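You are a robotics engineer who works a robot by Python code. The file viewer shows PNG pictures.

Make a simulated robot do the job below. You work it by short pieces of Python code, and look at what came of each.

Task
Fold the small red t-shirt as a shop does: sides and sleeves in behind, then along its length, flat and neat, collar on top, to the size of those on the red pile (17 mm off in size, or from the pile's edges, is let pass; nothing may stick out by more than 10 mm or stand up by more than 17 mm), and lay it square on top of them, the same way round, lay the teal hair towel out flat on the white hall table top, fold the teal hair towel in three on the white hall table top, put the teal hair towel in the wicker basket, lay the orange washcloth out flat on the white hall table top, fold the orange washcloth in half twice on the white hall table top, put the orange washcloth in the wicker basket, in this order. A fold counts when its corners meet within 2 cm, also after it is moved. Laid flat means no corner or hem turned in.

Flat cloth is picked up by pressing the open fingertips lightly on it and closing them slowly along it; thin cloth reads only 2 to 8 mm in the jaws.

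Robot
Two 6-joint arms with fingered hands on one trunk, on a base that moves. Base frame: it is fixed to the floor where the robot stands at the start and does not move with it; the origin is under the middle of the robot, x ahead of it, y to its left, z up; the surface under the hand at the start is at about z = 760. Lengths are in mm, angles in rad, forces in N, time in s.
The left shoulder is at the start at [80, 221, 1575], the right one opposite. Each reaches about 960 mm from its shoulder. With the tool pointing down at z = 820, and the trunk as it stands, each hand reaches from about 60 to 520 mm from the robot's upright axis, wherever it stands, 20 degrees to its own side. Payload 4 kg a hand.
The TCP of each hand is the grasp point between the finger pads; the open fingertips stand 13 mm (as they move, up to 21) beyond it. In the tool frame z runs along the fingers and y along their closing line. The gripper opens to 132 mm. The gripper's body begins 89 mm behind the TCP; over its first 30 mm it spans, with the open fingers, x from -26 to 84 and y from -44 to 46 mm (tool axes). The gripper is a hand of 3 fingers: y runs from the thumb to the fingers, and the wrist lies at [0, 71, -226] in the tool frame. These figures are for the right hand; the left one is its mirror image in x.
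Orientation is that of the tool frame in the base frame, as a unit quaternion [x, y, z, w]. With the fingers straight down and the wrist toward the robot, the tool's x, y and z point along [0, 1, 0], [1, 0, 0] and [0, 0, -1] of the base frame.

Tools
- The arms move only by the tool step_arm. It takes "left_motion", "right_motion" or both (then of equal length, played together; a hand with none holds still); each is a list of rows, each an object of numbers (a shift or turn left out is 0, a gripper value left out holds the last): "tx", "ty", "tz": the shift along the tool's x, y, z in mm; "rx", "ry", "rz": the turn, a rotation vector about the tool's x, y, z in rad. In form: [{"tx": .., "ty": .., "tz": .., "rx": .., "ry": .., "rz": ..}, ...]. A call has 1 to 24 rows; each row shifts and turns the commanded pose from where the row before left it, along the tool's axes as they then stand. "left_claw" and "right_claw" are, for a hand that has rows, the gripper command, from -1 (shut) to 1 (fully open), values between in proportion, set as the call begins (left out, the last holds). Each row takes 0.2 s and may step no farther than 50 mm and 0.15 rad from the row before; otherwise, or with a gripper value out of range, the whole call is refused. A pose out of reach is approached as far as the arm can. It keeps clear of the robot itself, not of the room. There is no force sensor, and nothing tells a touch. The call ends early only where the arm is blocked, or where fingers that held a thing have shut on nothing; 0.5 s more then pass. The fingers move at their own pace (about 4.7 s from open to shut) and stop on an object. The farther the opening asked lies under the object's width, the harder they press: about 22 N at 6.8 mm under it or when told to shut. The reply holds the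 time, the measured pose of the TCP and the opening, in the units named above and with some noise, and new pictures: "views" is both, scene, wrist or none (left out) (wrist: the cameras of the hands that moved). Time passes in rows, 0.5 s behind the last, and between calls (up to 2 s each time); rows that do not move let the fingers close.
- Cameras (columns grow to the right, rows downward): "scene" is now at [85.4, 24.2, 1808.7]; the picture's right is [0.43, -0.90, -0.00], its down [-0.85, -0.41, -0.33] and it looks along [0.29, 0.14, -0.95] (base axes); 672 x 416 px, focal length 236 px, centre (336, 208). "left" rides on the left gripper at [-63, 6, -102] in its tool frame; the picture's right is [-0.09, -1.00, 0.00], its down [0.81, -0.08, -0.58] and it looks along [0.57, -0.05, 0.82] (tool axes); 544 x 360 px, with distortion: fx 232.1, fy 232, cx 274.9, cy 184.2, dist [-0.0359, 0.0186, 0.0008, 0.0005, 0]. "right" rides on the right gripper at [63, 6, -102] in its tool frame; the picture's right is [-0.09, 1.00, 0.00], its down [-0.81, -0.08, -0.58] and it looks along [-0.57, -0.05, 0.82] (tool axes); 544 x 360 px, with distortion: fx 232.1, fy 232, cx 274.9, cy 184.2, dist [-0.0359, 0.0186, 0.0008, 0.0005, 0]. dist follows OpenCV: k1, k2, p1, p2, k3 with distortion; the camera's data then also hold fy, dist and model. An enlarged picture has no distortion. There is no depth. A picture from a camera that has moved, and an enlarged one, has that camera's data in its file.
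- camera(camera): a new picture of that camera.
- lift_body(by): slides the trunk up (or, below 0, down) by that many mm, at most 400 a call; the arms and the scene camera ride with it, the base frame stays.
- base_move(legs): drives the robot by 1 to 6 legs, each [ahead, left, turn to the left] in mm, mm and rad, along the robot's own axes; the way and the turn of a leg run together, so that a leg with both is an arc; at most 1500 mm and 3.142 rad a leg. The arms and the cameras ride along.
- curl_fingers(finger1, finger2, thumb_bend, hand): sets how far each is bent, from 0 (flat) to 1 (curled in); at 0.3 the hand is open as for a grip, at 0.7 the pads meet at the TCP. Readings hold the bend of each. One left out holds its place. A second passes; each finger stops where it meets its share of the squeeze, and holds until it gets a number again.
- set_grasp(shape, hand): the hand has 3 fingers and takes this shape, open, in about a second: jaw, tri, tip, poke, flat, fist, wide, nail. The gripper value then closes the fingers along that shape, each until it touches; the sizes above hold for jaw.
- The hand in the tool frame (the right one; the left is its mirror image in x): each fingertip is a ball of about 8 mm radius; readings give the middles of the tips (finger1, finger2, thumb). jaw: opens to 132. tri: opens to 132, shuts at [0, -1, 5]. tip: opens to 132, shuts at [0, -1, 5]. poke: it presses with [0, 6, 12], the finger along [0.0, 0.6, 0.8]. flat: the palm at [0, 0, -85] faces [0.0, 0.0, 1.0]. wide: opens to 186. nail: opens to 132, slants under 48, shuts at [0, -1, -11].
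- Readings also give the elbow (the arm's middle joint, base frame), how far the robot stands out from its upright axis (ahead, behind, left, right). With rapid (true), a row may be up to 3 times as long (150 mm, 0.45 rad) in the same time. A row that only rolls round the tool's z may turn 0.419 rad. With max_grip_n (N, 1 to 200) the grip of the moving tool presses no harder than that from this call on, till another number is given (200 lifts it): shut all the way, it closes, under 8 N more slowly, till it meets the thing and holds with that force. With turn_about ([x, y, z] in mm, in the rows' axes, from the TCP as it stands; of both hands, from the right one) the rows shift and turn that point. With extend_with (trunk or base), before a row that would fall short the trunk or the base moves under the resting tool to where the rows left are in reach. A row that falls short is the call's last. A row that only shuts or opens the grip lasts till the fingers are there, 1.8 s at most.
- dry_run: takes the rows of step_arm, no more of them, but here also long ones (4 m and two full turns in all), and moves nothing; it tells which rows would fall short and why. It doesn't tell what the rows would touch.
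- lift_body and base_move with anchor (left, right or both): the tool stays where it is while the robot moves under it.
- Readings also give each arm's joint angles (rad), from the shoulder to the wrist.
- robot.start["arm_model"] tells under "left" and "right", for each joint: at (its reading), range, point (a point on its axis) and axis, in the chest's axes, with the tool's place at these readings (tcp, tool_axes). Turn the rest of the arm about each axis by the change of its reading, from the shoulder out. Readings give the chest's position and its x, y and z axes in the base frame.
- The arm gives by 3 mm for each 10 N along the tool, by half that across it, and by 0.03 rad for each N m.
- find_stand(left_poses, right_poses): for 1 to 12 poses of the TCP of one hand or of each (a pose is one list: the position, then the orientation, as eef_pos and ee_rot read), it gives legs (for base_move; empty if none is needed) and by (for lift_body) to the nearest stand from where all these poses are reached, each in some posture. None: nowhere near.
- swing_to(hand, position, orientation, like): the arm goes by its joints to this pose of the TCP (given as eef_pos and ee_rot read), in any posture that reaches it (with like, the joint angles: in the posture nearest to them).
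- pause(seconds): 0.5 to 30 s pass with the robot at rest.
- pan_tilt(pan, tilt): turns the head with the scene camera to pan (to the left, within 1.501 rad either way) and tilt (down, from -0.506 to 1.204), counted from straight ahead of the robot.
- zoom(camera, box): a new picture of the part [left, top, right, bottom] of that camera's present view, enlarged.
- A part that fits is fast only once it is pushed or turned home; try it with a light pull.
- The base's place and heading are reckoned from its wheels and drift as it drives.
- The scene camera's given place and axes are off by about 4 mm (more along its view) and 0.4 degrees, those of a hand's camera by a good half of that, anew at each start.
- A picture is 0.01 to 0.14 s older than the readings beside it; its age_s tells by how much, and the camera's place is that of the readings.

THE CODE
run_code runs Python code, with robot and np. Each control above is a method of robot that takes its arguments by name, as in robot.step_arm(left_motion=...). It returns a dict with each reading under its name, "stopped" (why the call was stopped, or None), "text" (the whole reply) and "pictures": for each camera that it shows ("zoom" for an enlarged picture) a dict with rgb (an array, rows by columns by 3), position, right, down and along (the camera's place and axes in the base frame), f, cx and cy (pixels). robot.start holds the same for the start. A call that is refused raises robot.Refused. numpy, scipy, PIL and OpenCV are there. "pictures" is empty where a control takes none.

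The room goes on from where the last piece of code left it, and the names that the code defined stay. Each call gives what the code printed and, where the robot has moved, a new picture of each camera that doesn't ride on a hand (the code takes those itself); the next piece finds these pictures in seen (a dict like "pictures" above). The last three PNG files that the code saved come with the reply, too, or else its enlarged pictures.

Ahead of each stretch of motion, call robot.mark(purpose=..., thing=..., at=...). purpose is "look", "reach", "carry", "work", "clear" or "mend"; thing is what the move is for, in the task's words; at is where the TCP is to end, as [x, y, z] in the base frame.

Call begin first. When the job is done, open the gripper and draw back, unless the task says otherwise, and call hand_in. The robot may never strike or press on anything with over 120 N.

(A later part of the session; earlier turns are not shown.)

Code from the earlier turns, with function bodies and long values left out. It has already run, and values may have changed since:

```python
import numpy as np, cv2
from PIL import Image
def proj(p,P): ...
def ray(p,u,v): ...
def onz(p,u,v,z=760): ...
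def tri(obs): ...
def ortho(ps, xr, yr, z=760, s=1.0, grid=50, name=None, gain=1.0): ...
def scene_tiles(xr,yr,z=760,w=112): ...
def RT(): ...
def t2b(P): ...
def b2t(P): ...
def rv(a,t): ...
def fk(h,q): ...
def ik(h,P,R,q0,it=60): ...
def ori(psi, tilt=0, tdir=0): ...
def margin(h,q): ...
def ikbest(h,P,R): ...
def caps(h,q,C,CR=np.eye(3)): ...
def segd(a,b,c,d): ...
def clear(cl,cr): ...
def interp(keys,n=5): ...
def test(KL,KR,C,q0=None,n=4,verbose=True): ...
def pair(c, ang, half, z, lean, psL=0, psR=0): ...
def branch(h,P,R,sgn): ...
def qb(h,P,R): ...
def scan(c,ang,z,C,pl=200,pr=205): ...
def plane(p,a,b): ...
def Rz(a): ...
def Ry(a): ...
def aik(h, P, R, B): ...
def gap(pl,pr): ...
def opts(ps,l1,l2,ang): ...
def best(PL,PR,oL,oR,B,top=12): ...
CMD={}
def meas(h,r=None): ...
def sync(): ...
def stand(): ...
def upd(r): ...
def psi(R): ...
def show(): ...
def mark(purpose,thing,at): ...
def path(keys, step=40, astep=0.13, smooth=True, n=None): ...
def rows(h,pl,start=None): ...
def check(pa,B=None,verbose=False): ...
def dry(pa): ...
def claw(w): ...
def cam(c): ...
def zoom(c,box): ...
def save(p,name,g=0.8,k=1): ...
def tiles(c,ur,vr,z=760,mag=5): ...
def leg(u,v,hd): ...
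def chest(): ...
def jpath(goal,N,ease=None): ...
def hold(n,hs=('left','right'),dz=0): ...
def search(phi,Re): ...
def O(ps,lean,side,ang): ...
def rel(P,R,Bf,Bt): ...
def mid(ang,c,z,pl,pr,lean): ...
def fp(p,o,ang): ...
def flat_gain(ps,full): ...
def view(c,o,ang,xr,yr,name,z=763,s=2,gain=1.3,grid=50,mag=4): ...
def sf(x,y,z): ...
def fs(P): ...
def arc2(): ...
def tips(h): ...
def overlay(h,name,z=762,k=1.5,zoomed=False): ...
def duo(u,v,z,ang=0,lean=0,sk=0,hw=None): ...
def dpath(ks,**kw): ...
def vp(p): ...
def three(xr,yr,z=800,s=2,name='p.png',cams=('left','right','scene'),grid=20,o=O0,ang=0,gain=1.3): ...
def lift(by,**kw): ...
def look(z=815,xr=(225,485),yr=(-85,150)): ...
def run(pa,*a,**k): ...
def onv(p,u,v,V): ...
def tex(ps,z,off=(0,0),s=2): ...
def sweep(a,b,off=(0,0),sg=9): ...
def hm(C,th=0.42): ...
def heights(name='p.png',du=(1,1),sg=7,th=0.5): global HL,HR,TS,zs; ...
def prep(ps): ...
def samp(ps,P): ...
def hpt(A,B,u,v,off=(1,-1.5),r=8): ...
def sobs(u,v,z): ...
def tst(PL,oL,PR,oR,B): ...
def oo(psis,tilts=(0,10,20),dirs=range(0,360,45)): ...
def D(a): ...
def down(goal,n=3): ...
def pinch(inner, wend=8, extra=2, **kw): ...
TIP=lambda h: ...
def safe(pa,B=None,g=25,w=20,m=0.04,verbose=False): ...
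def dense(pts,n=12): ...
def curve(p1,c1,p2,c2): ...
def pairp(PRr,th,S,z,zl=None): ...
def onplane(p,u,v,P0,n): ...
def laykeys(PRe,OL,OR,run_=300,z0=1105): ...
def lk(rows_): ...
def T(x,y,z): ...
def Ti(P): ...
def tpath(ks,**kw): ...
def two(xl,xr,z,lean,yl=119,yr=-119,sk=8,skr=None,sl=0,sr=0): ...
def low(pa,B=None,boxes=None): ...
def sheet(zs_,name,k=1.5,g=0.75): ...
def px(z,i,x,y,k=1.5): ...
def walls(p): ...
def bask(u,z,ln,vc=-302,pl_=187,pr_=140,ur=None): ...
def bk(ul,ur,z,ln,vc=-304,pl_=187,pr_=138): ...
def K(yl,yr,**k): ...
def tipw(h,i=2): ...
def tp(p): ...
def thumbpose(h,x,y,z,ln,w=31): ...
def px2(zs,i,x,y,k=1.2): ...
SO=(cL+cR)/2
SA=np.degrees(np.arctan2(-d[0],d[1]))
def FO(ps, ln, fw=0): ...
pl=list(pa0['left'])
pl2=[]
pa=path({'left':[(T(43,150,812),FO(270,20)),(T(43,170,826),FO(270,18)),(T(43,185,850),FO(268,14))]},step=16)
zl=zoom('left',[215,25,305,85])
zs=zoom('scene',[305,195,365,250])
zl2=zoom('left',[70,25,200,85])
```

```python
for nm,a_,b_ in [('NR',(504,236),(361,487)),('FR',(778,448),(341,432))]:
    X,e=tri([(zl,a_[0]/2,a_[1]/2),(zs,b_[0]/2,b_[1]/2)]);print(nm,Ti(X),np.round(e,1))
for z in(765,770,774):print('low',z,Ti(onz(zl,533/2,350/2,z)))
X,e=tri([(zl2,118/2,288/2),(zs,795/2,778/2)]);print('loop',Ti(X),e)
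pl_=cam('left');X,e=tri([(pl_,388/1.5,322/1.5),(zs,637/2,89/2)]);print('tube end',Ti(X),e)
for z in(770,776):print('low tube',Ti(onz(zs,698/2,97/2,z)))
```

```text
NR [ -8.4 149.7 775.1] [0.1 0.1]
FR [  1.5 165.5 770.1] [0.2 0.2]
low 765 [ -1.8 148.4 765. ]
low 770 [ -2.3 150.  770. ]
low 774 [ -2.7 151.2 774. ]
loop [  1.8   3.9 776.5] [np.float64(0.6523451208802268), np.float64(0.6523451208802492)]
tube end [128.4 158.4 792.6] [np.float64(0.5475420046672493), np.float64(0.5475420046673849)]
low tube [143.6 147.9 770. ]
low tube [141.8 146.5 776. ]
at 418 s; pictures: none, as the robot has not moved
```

```python
zl=zoom('left',[215,35,345,225]);save(zl,'a.png',0.7,2.5)
zs=zoom('scene',[315,198,345,230]);save(zs,'b.png',0.7,2)
print(zl['rgb'].shape,zs['rgb'].shape,Ti(np.array(zl['position'])),Ti(np.array(zs['position'])))
```

```text
(358, 544, 3) (416, 672, 3) [-21.  204.8 948.5] [-151.5  -77.9 1749.6]
at 418 s; pictures: a.png, b.png
```

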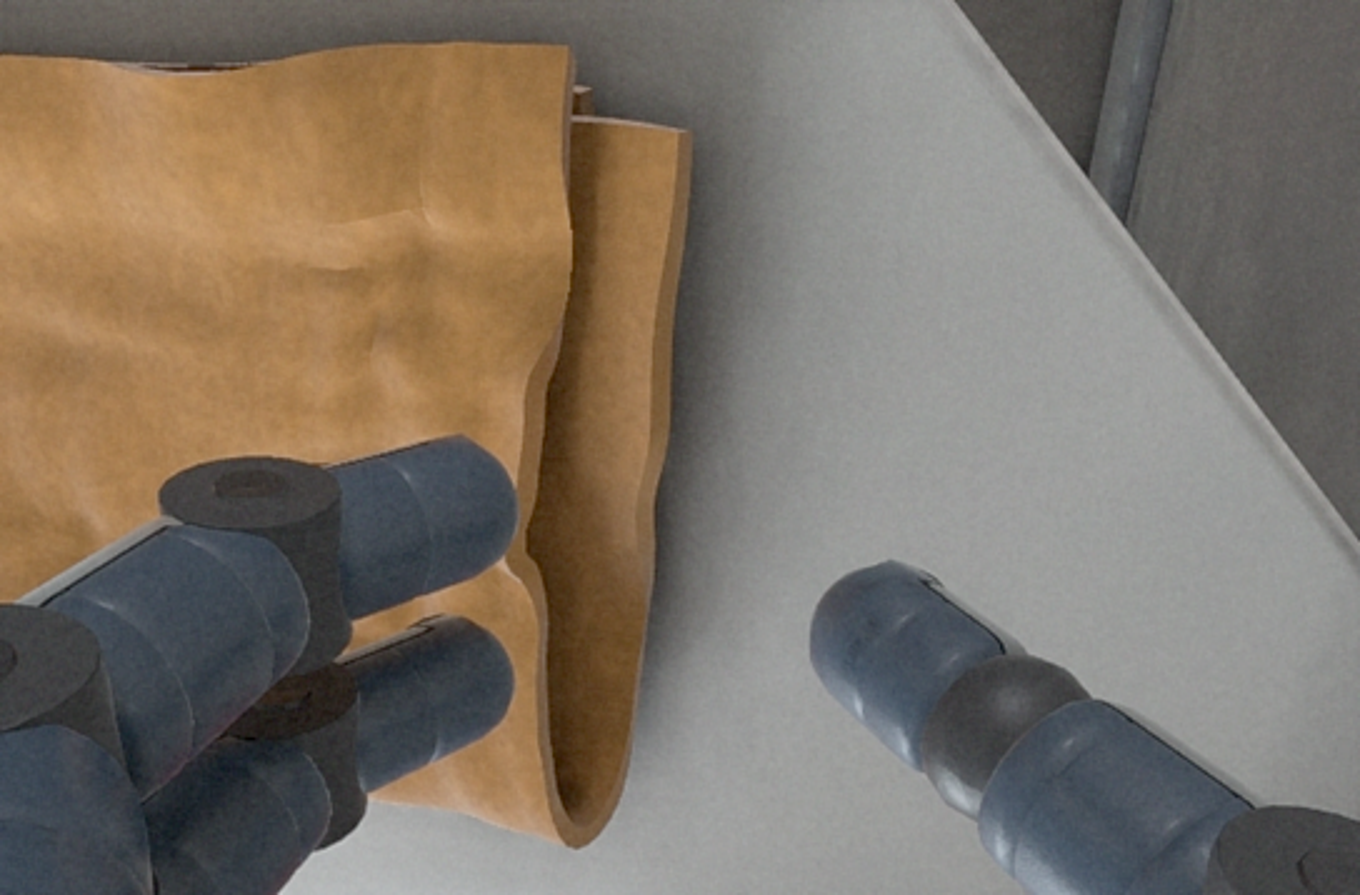

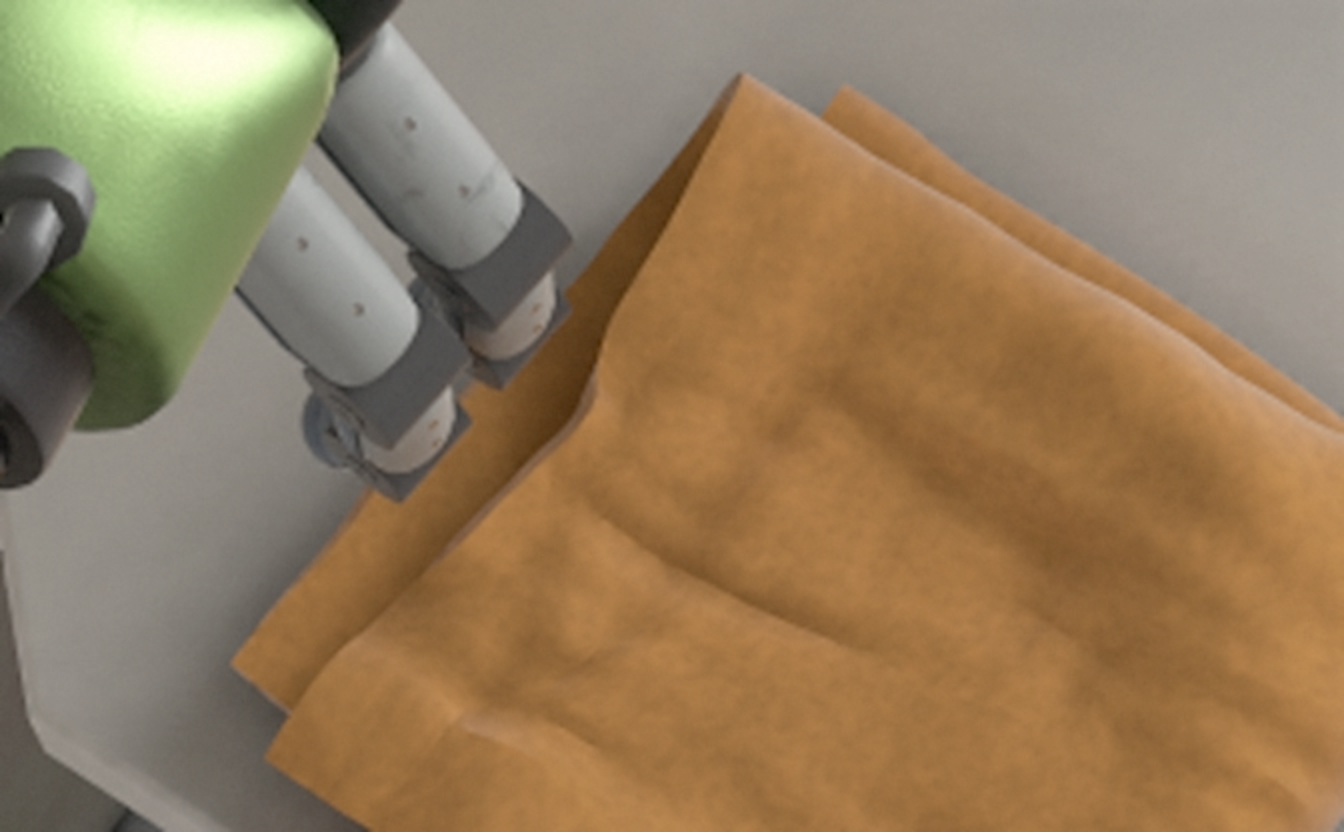

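```python
def curve3(pa_,A,pb_,Bp):
    Bp=np.array(Bp,float);s=np.r_[0,np.cumsum(np.linalg.norm(np.diff(Bp,axis=0),axis=1))];t=np.linspace(0,s[-1],400);Bd=np.stack([np.interp(t,s,Bp[:,i]) for i in(0,1)],1)
    for a_ in A:
        r_=[tri([(pa_,a_[0],a_[1]),(pb_,b_[0],b_[1])]) for b_ in Bd];i=np.argmin([e[0] for X,e in r_]);print(Ti(r_[i][0]),round(r_[i][1][0],1))
FRl=np.array([(679,130),(668,210),(655,300),(651,380),(650,440),(640,500),(637,550),(642,590),(637,650),(625,720),(608,790),(585,825)])/2.5
FRs=np.array([(231,665),(300,580),(372,492),(470,395),(565,295),(650,195),(700,125),(742,73)])/2
NRl=np.array([(568,46),(562,130),(570,230),(565,300),(530,370),(520,470),(505,560),(535,620),(538,700),(552,800)])/2.5
NRs=np.array([(266,760),(300,700),(350,642),(440,558),(520,478),(580,420),(597,380),(610,320),(670,210),(742,73)])/2
print('FR');curve3(zl,FRl,zs,FRs);print('NR');curve3(zl,NRl,zs,NRs)
```

```text
FR
[  1.3 165.6 770.7] 0.0
[ 12.  165.2 773.1] 0.0
[ 24.8 164.6 776.2] 0.0
[ 37.6 164.6 776.4] 0.0
[ 49.  164.3 773.5] 0.0
[ 60.2 163.2 773.9] 0.0
[ 70.8 162.8 772.8] 0.0
[ 81.4 163.2 768.5] 0.0
[ 95.3 162.8 768.5] 0.0
[110.1 162.  772.6] 0.1
[123.  161.  780.4] 0.0
[125.5 158.8 789.6] 0.0
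NR
[ -8.6 149.6 775.5] 0.0
[  1.6 150.5 780.6] 0.1
[ 15.5 150.9 777.7] 0.1
[ 26.4 149.8 776.5] 0.0
[ 35.8 146.5 784.6] 0.0
[ 52.9 144.7 785.3] 0.0
[ 68.1 143.2 789.5] 0.0
[ 79.7 148.3 788.7] 0.0
[ 93.2 150.6 794.1] 0.1
[114.  154.3 797.1] 0.0
at 418 s; pictures: none, as the robot has not moved
```

```python
pl_=cam('left');P,R=meas('left');c=(np.array(pl_['position'])-P)@R
for nm,(u,v),x in [('tip',(487,255),0),('dist',(524,283),0),('prox',(637,340),-10),('fdist',(283,209),3),('fprox',(188,265),2)]:
    d=ray(pl_,u/1.5,v/1.5)@R;xx={'fdist':-21,'fprox':-22}.get(nm,x);print(nm,c+d*(xx-c[0])/d[0])
def thp(x,y,z,ln,w=35,ps=270):
    R=FO(ps,ln);return (T(x,y,z)-R@np.array([0,-(w+18)/2,3.8]),R)
keys=[thp(35,192,800,22),thp(33,182,775,25),thp(33,177,769,26),thp(33,161,769,28)]
pa=path({'left':keys},step=12);safe(pa);low(pa)
for p_,R in pa['left']:print(Ti(p_),Ti(p_+R@[0,25,5.5]))
```

```text
tip [  0.  -27.1   7. ]
dist [  0.  -36.6  -9.1]
prox [-10.  -51.9 -43.5]
fdist [-21.   38.  -12.5]
fprox [-22.   47.5 -43.5]
rows 8 margin L 0.66@0 R 0.25@0 gap 277@4 wall 68@2 jump 0.04 0.00
clear of table, pile, basket [61, 346, 593]
[ 40.2 180.4 840.2] [ 39.6 154.9 841.8]
[ 37.8 176.  830.2] [ 37.4 150.5 832.8]
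[ 35.9 171.6 820.1] [ 35.8 146.3 823.7]
[ 34.6 167.5 809.9] [ 34.6 142.3 814.3]
[ 33.6 163.8 799.2] [ 33.6 138.8 804.2]
[ 33.  159.3 789.2] [ 33.  134.4 794.8]
[ 33.  151.3 784. ] [ 33.  126.4 790.3]
[ 33.  139.4 784.8] [ 33.  114.7 791.7]
at 418 s; pictures: none, as the robot has not moved
```

```python
keys=[thp(35,194,800,26),thp(33,184,776,31),thp(33,177,769,33),thp(33,159,769,36)]
pa=path({'left':keys},step=12);safe(pa);low(pa)
mark('mend','orange washcloth',pa['left'][-1][0]);run(pa);show()
sheet([cam('left'),zoom('left',[210,50,390,230])],'w.png')
p=cam('scene');view('scene',SO,SA,(-60,220),(-60,260),'v.png',z=778,s=3,grid=20)
```

```text
rows 8 margin L 0.67@0 R 0.25@0 gap 271@4 wall 56@4 jump 0.06 0.00
clear of table, pile, basket [58, 356, 603]
left [274.1 471.6 787.7] err [-0.3  0.1  0. ] psi 266 rot err 0.002 w 33.9 tips [[-13.0, 25.2, 5.3], [12.4, 24.9, 5.6], [-0.3, -25.4, 3.5]] [0.6, 0.6, 0.6]
right [399.9 -11.1 948.5] err [-0.1 -1.1 -1.5] psi 158 rot err 0.006 w 30.8 tips [[12.3, 23.3, 5.3], [-11.8, 23.6, 5.8], [0.1, -25.1, 4.1]] [0.61, 0.61, 0.6]
stand [  -1.6  233.8    7.7 1515.4] t 420.0
at 420 s; pictures: scene, w.png, v.png
```

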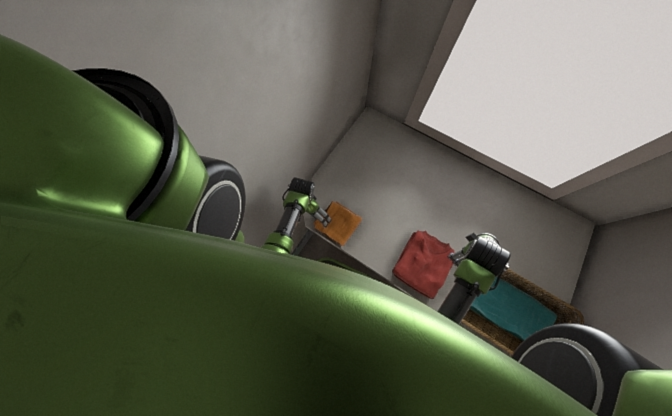

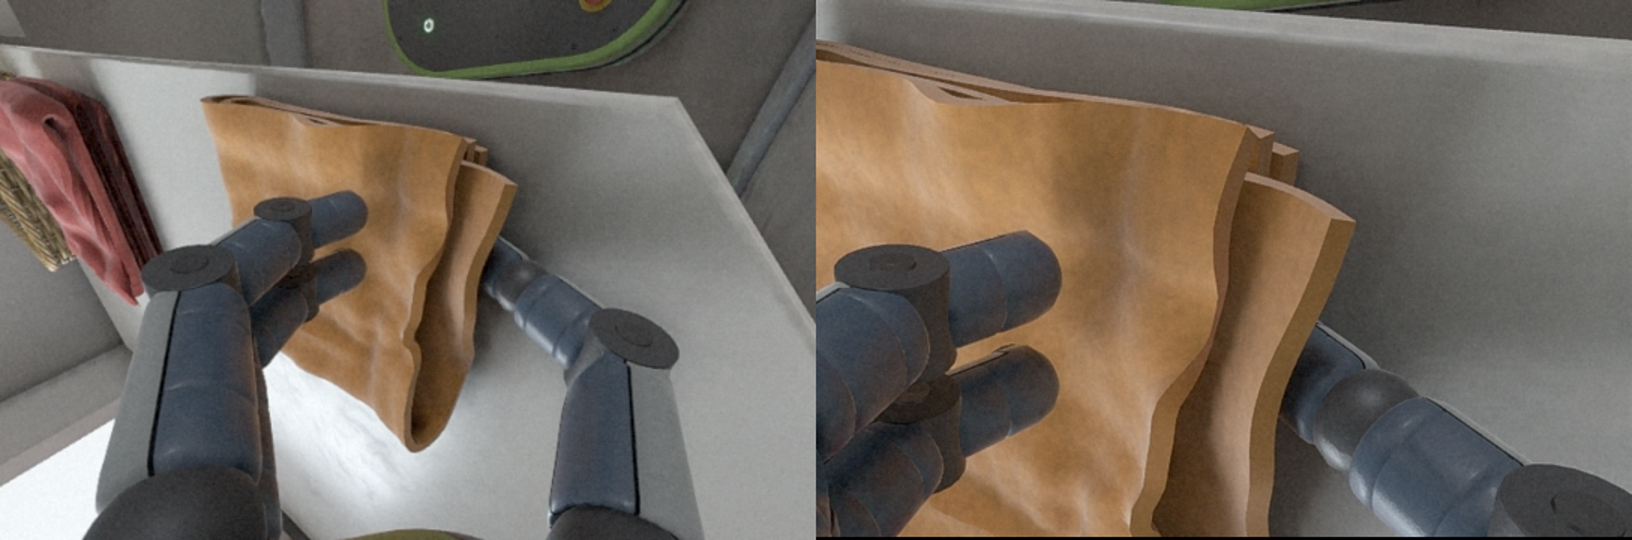

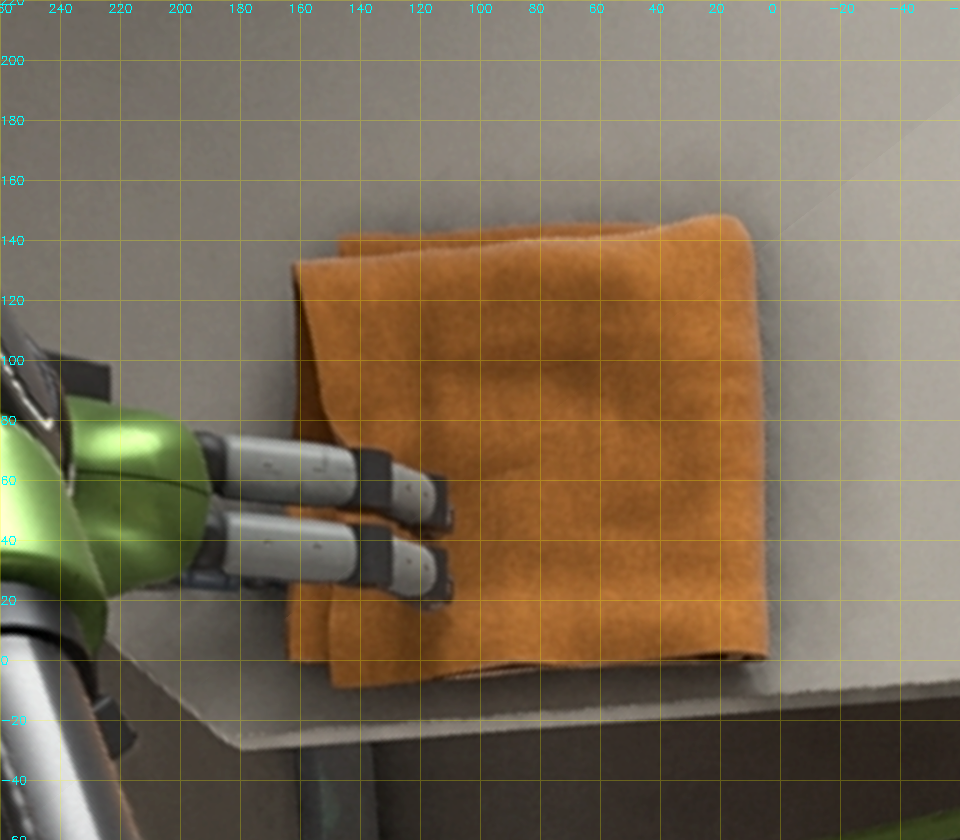

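```python
keys=[thp(33,156,778,39),thp(33,149,785,42),thp(33,131,787,45)]
pa=path({'left':keys},step=10);safe(pa);low(pa)
run(pa);show()
sheet([cam('left'),zoom('left',[210,50,390,230])],'w.png')
p=cam('scene');view('scene',SO,SA,(-60,220),(-60,260),'v.png',z=778,s=3,grid=20)
```

```text
rows 4 margin L 0.67@3 R 0.25@0 gap 271@1 wall 49@1 jump 0.05 0.00
clear of table, pile, basket [64, 342, 588]
left [272.4 446.4 808.4] err [-0.3 -0.4 -0. ] psi 266 rot err 0.004 w 34.2 tips [[-13.0, 25.2, 5.3], [12.4, 24.9, 5.6], [0.1, -26.3, 4.1]] [0.6, 0.6, 0.6]
right [400.  -11.1 948.5] err [-0.  -1.1 -1.5] psi 158 rot err 0.006 w 30.8 tips [[12.3, 23.3, 5.3], [-11.8, 23.6, 5.8], [0.1, -25.1, 4.1]] [0.61, 0.61, 0.6]
stand [  -1.6  233.8    7.7 1515.4] t 421.4
at 421 s; pictures: scene, w.png, v.png
```

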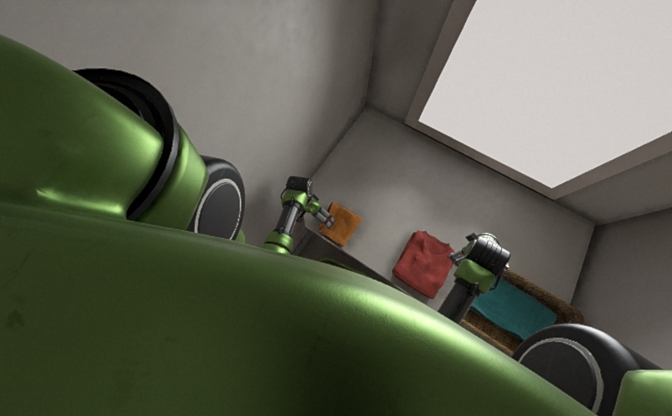

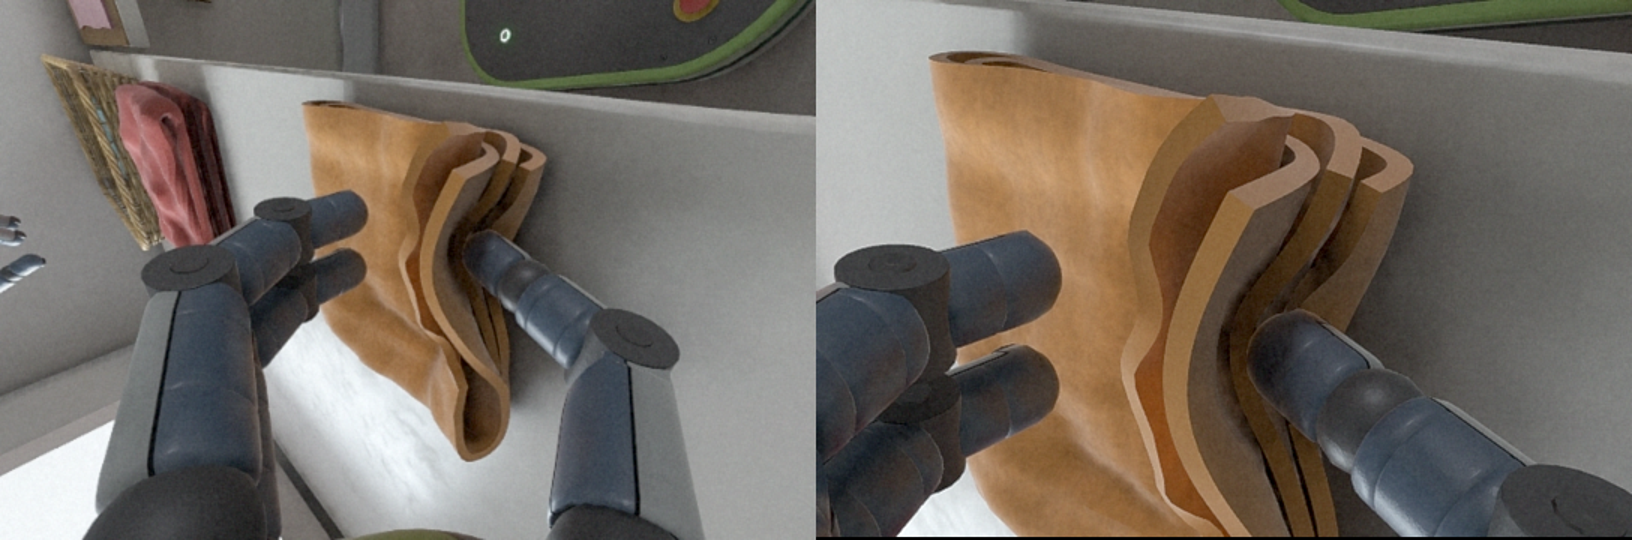

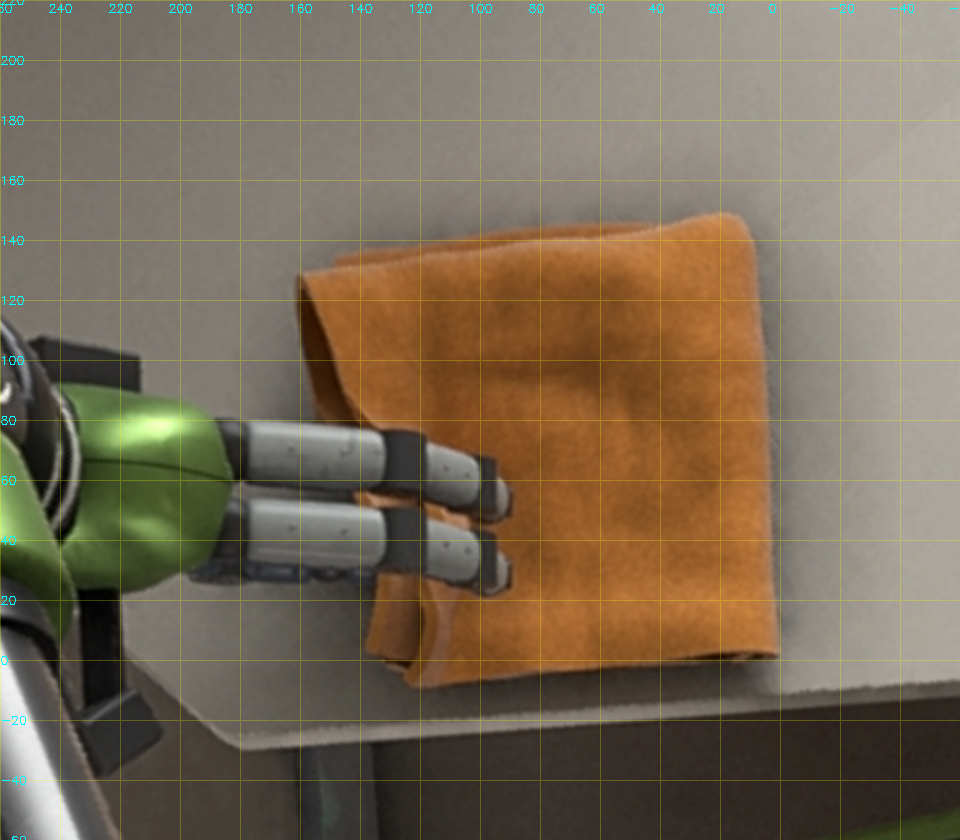

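```python
zl=zoom('left',[250,70,380,260]);save(zl,'a.png',0.6,2.5)
P,R=meas('left');
im=Image.open('a.png');from PIL import ImageDraw
dr=ImageDraw.Draw(im)
for y in range(100,161,10):
    for z in range(760,831,10):
        u,v=proj(zl,T(33,y,z))*2.5;dr.ellipse([u-2,v-2,u+2,v+2],fill='cyan')
        if z==830 : dr.text((u,v-14),str(y),fill='cyan')
        if y==100: dr.text((u-30,v),str(z),fill='yellow')
im.save('a.png')
```

```text
at 421 s; pictures: a.png
```

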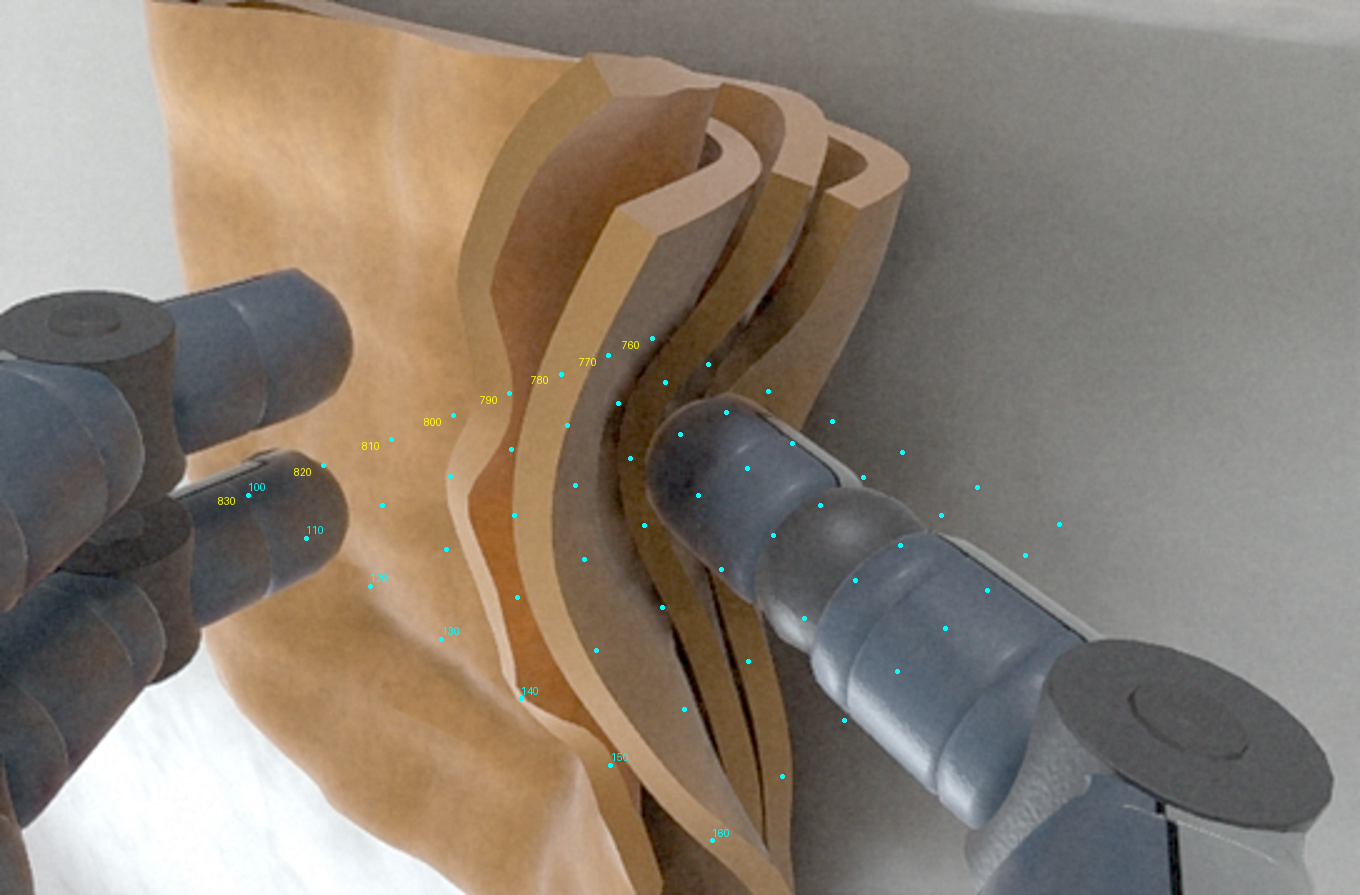

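```python
keys=[thp(33,134,795,45),thp(33,137,801,45)]
pa=path({'left':keys},n=3);safe(pa)
run(pa);show()
def gridpic(name,x=33,box=[230,60,400,260]):
    zl=zoom('left',box);save(zl,name,0.6,2.5);im=Image.open(name);dr=ImageDraw.Draw(im)
    for y in range(100,161,10):
        for z in range(760,831,10):
            u,v=proj(zl,T(x,y,z))*2.5;dr.ellipse([u-2,v-2,u+2,v+2],fill='cyan')
            if z==830 : dr.text((u,v-14),str(y),fill='cyan')
            if y==100: dr.text((u-30,v),str(z),fill='yellow')
    im.save(name);return zl
zl=gridpic('a.png')
p=cam('scene');view('scene',SO,SA,(-60,220),(-60,260),'v.png',z=778,s=3,grid=20)
```

```text
rows 3 margin L 0.63@2 R 0.25@0 gap 269@2 wall 48@2 jump 0.02 0.00
left [273.  452.  821.4] err [-0.1 -0.8 -1. ] psi 266 rot err 0.005 w 34.2 tips [[-13.0, 25.2, 5.3], [12.4, 24.9, 5.6], [0.1, -26.3, 4.1]] [0.6, 0.6, 0.6]
right [400.  -11.1 948.5] err [-0.  -1.1 -1.5] psi 158 rot err 0.006 w 30.8 tips [[12.3, 23.3, 5.3], [-11.8, 23.6, 5.8], [0.1, -25.1, 4.1]] [0.61, 0.61, 0.6]
stand [  -1.6  233.8    7.7 1515.4] t 422.5
at 423 s; pictures: scene, a.png, v.png
```

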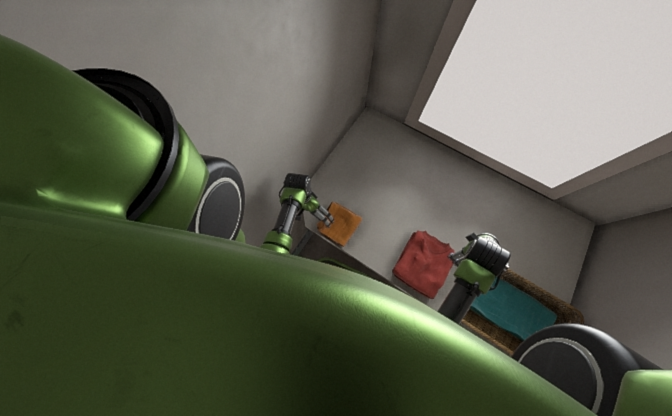

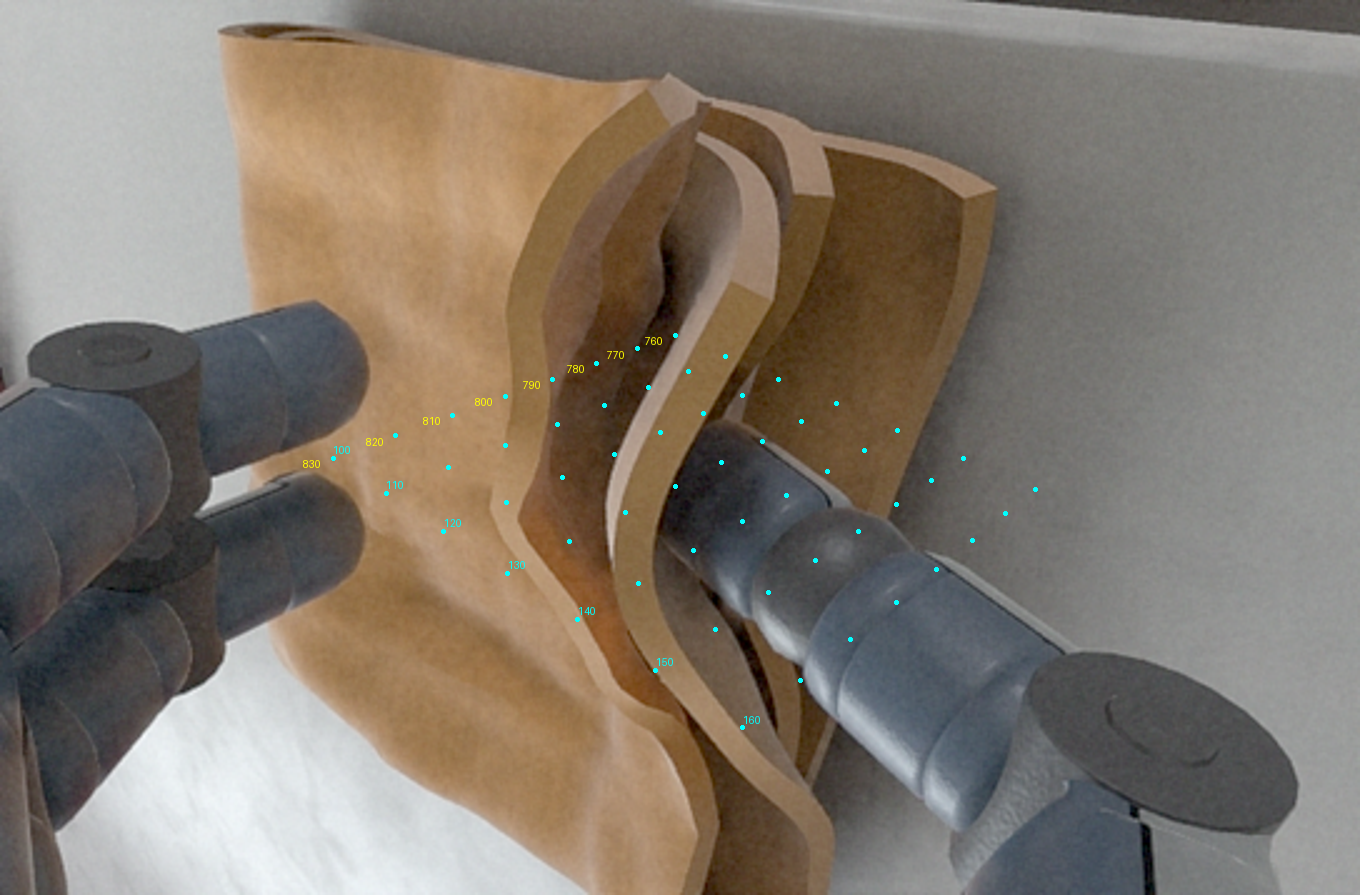

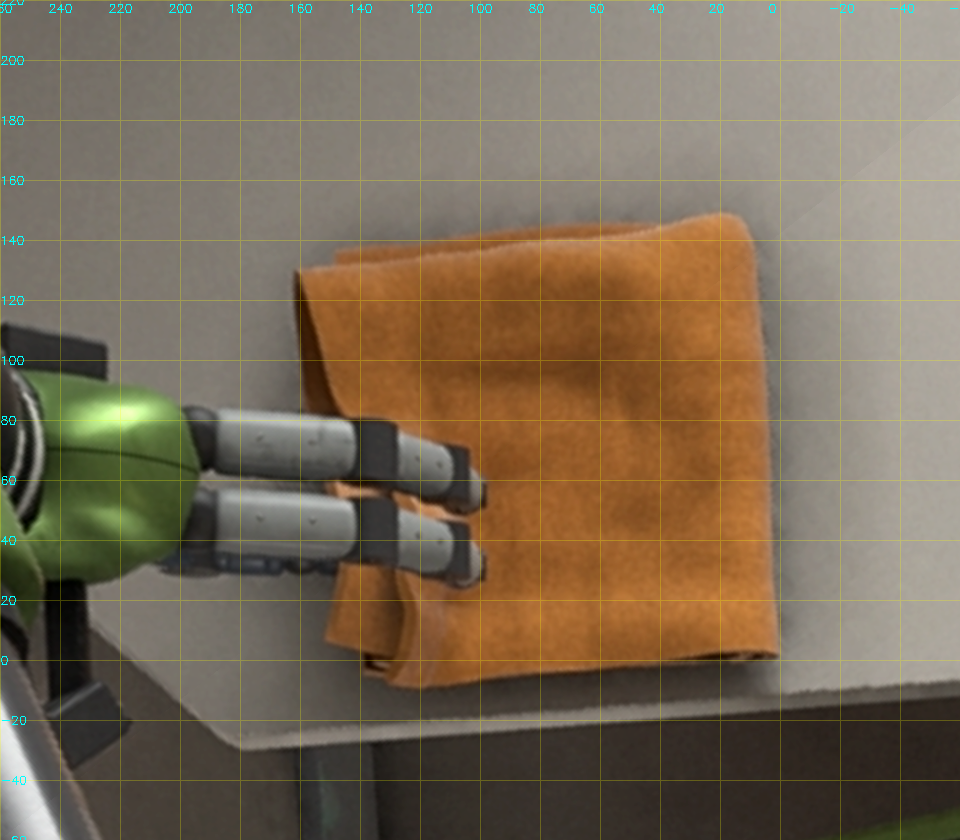

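```python
pl=[thp(33,137,801,45-1.0*i,w=max(3,34-5.6*(i+1))) for i in range(8)]
safe({'left':pl});run({'left':pl},L=0);show()
zl=gridpic('a.png');print(Ti(CMD['left'][0]))
```

```text
rows 8 margin L 0.64@0 R 0.25@0 gap 270@0 wall 46@0 jump 0.02 0.00
left [273.7 462.2 809.8] err [-0.1 -0.7 -0.7] psi 266 rot err 0.004 w 0.0 tips [[-12.2, 7.9, 6.8], [12.0, 8.7, 5.9], [-0.2, -8.6, 5.2]] [0.7, 0.69, 0.7]
right [400.  -11.1 948.5] err [-0.  -1.1 -1.5] psi 158 rot err 0.006 w 30.8 tips [[12.3, 23.3, 5.3], [-11.8, 23.6, 5.8], [0.1, -25.1, 4.1]] [0.61, 0.61, 0.6]
stand [  -1.6  233.8    7.7 1515.4] t 424.8
[ 33.  131.1 810.5]
at 425 s; pictures: scene, a.png
```

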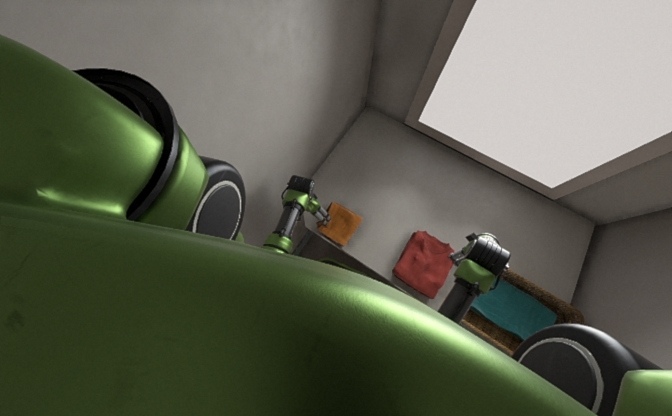

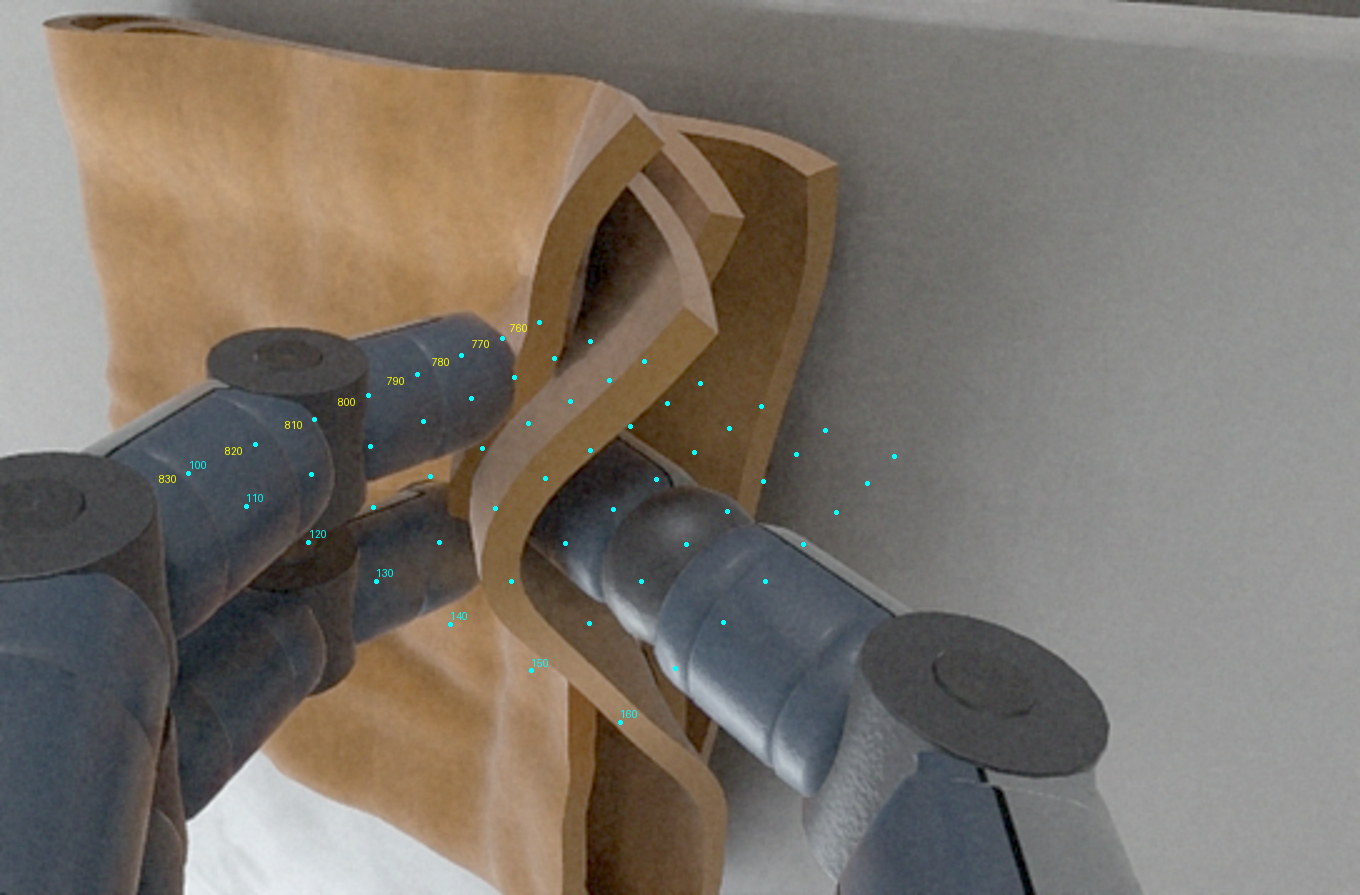

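```python
pa=path({'left':[(T(33,128,832),FO(270,38)),(T(34,112,868),FO(270,35)),(T(35,80,892),FO(270,28))]},step=18);safe(pa);low(pa);run(pa);show()
sheet([cam('left'),zoom('left',[130,20,410,300])],'w.png')
p=cam('scene');view('scene',SO,SA,(-60,220),(-60,260),'v.png',z=775,s=3,grid=20)
```

```text
rows 6 margin L 0.44@5 R 0.25@0 gap 270@0 wall 66@0 jump 0.12 0.00
clear of table, pile, basket [95, 315, 544]
left [271.9 411.8 892. ] err [-0.3  0.   0. ] psi 266 rot err 0.006 w 0.0 tips [[-12.2, 7.9, 6.8], [11.6, 8.4, 5.3], [-1.1, -6.9, 5.1]] [0.7, 0.7, 0.7]
right [399.9 -11.2 948.6] err [-0.1 -1.2 -1.4] psi 158 rot err 0.006 w 30.8 tips [[12.3, 23.3, 5.3], [-11.8, 23.6, 5.8], [0.1, -25.1, 4.1]] [0.61, 0.61, 0.6]
stand [  -1.6  233.8    7.7 1515.4] t 426.8
at 427 s; pictures: scene, w.png, v.png
```

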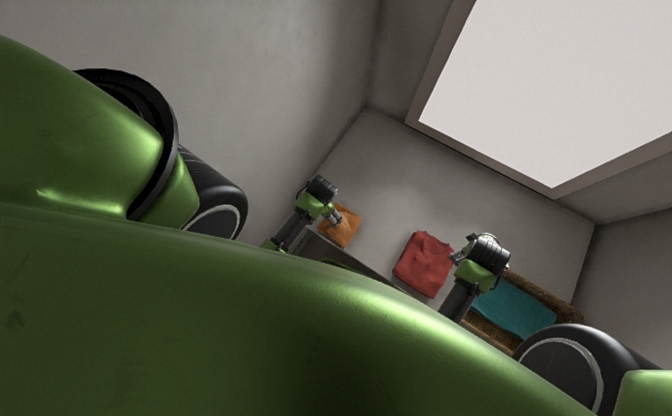

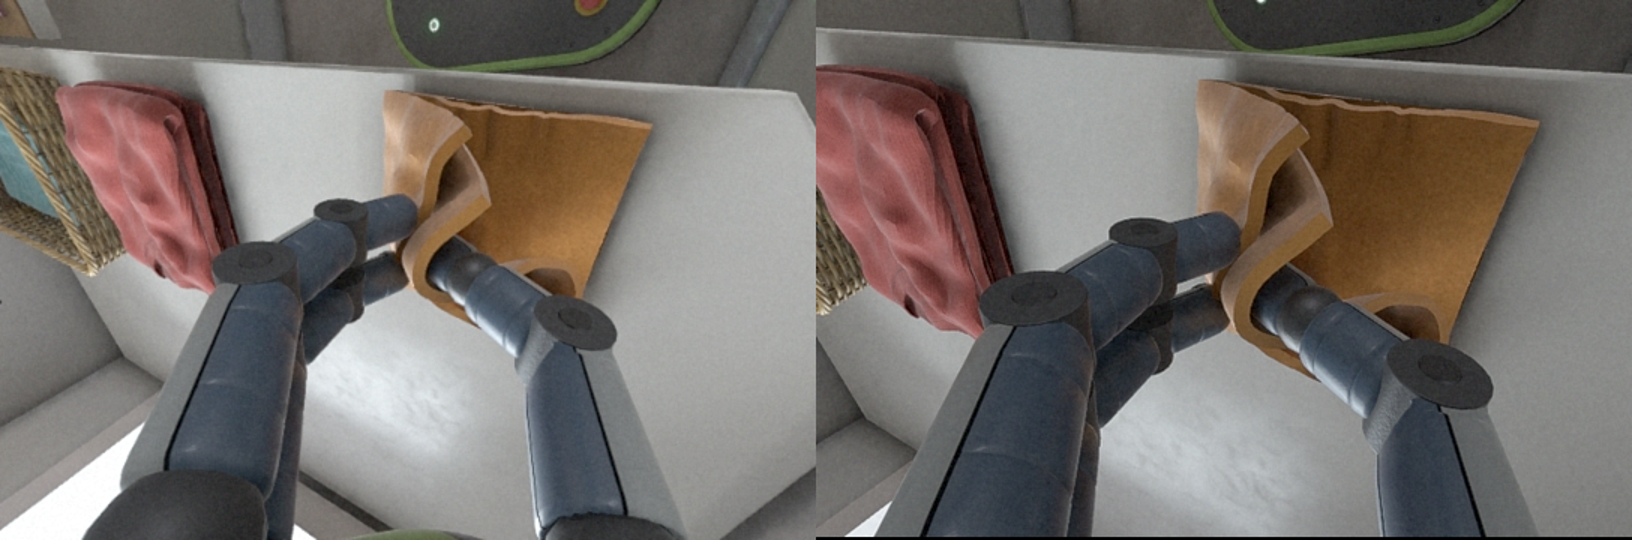

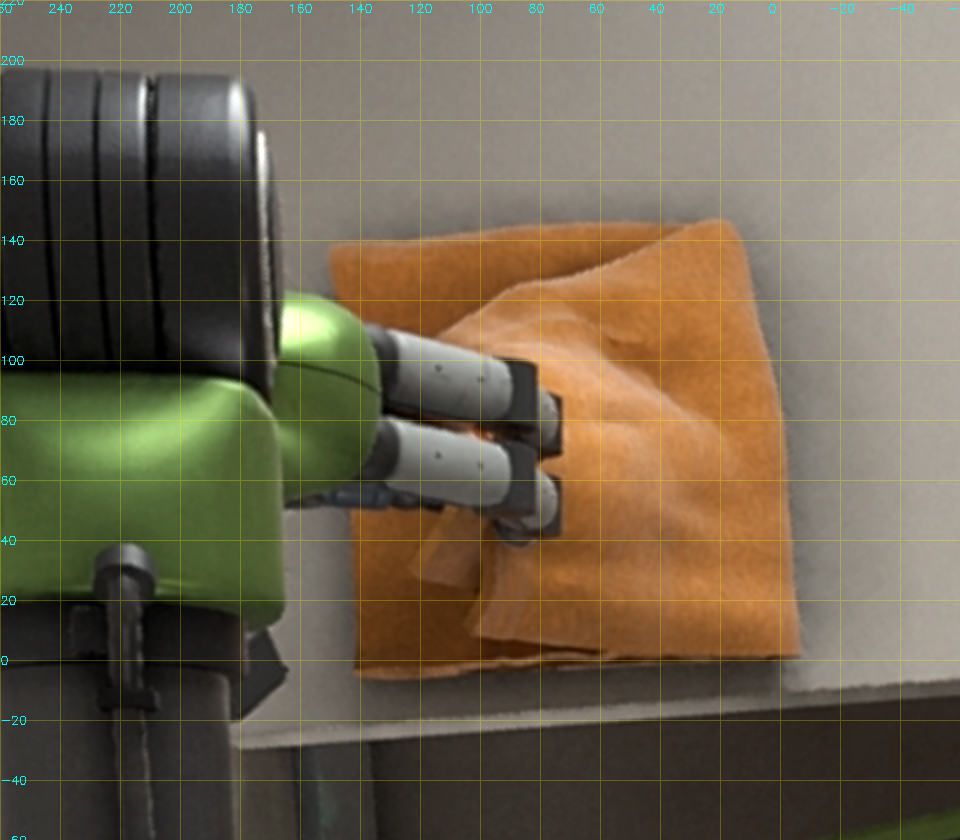

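```python
pa=path({'left':[(T(38,98,864),FO(270,33)),(T(38,118,832),FO(270,38)),(T(36,132,806),FO(270,42))]},step=16);safe(pa);low(pa);run(pa);show()
sheet([cam('left'),zoom('left',[130,20,410,300])],'w.png')
p=cam('scene');view('scene',SO,SA,(-60,220),(-60,260),'v.png',z=778,s=3,grid=20)
```

```text
rows 7 margin L 0.48@0 R 0.25@0 gap 272@5 wall 48@6 jump 0.07 0.00
clear of table, pile, basket [70, 319, 552]
left [277.2 463.1 806. ] err [ 0.3 -0.5 -0. ] psi 266 rot err 0.003 w 0.0 tips [[-12.2, 7.9, 6.8], [11.6, 8.4, 5.3], [-1.1, -6.9, 5.1]] [0.7, 0.7, 0.7]
right [400.1 -11.  948.5] err [ 0.1 -1.  -1.5] psi 158 rot err 0.006 w 30.8 tips [[12.3, 23.3, 5.3], [-11.8, 23.6, 5.8], [0.1, -25.1, 4.1]] [0.61, 0.61, 0.6]
stand [  -1.6  233.8    7.7 1515.4] t 429.0
at 429 s; pictures: scene, w.png, v.png
```

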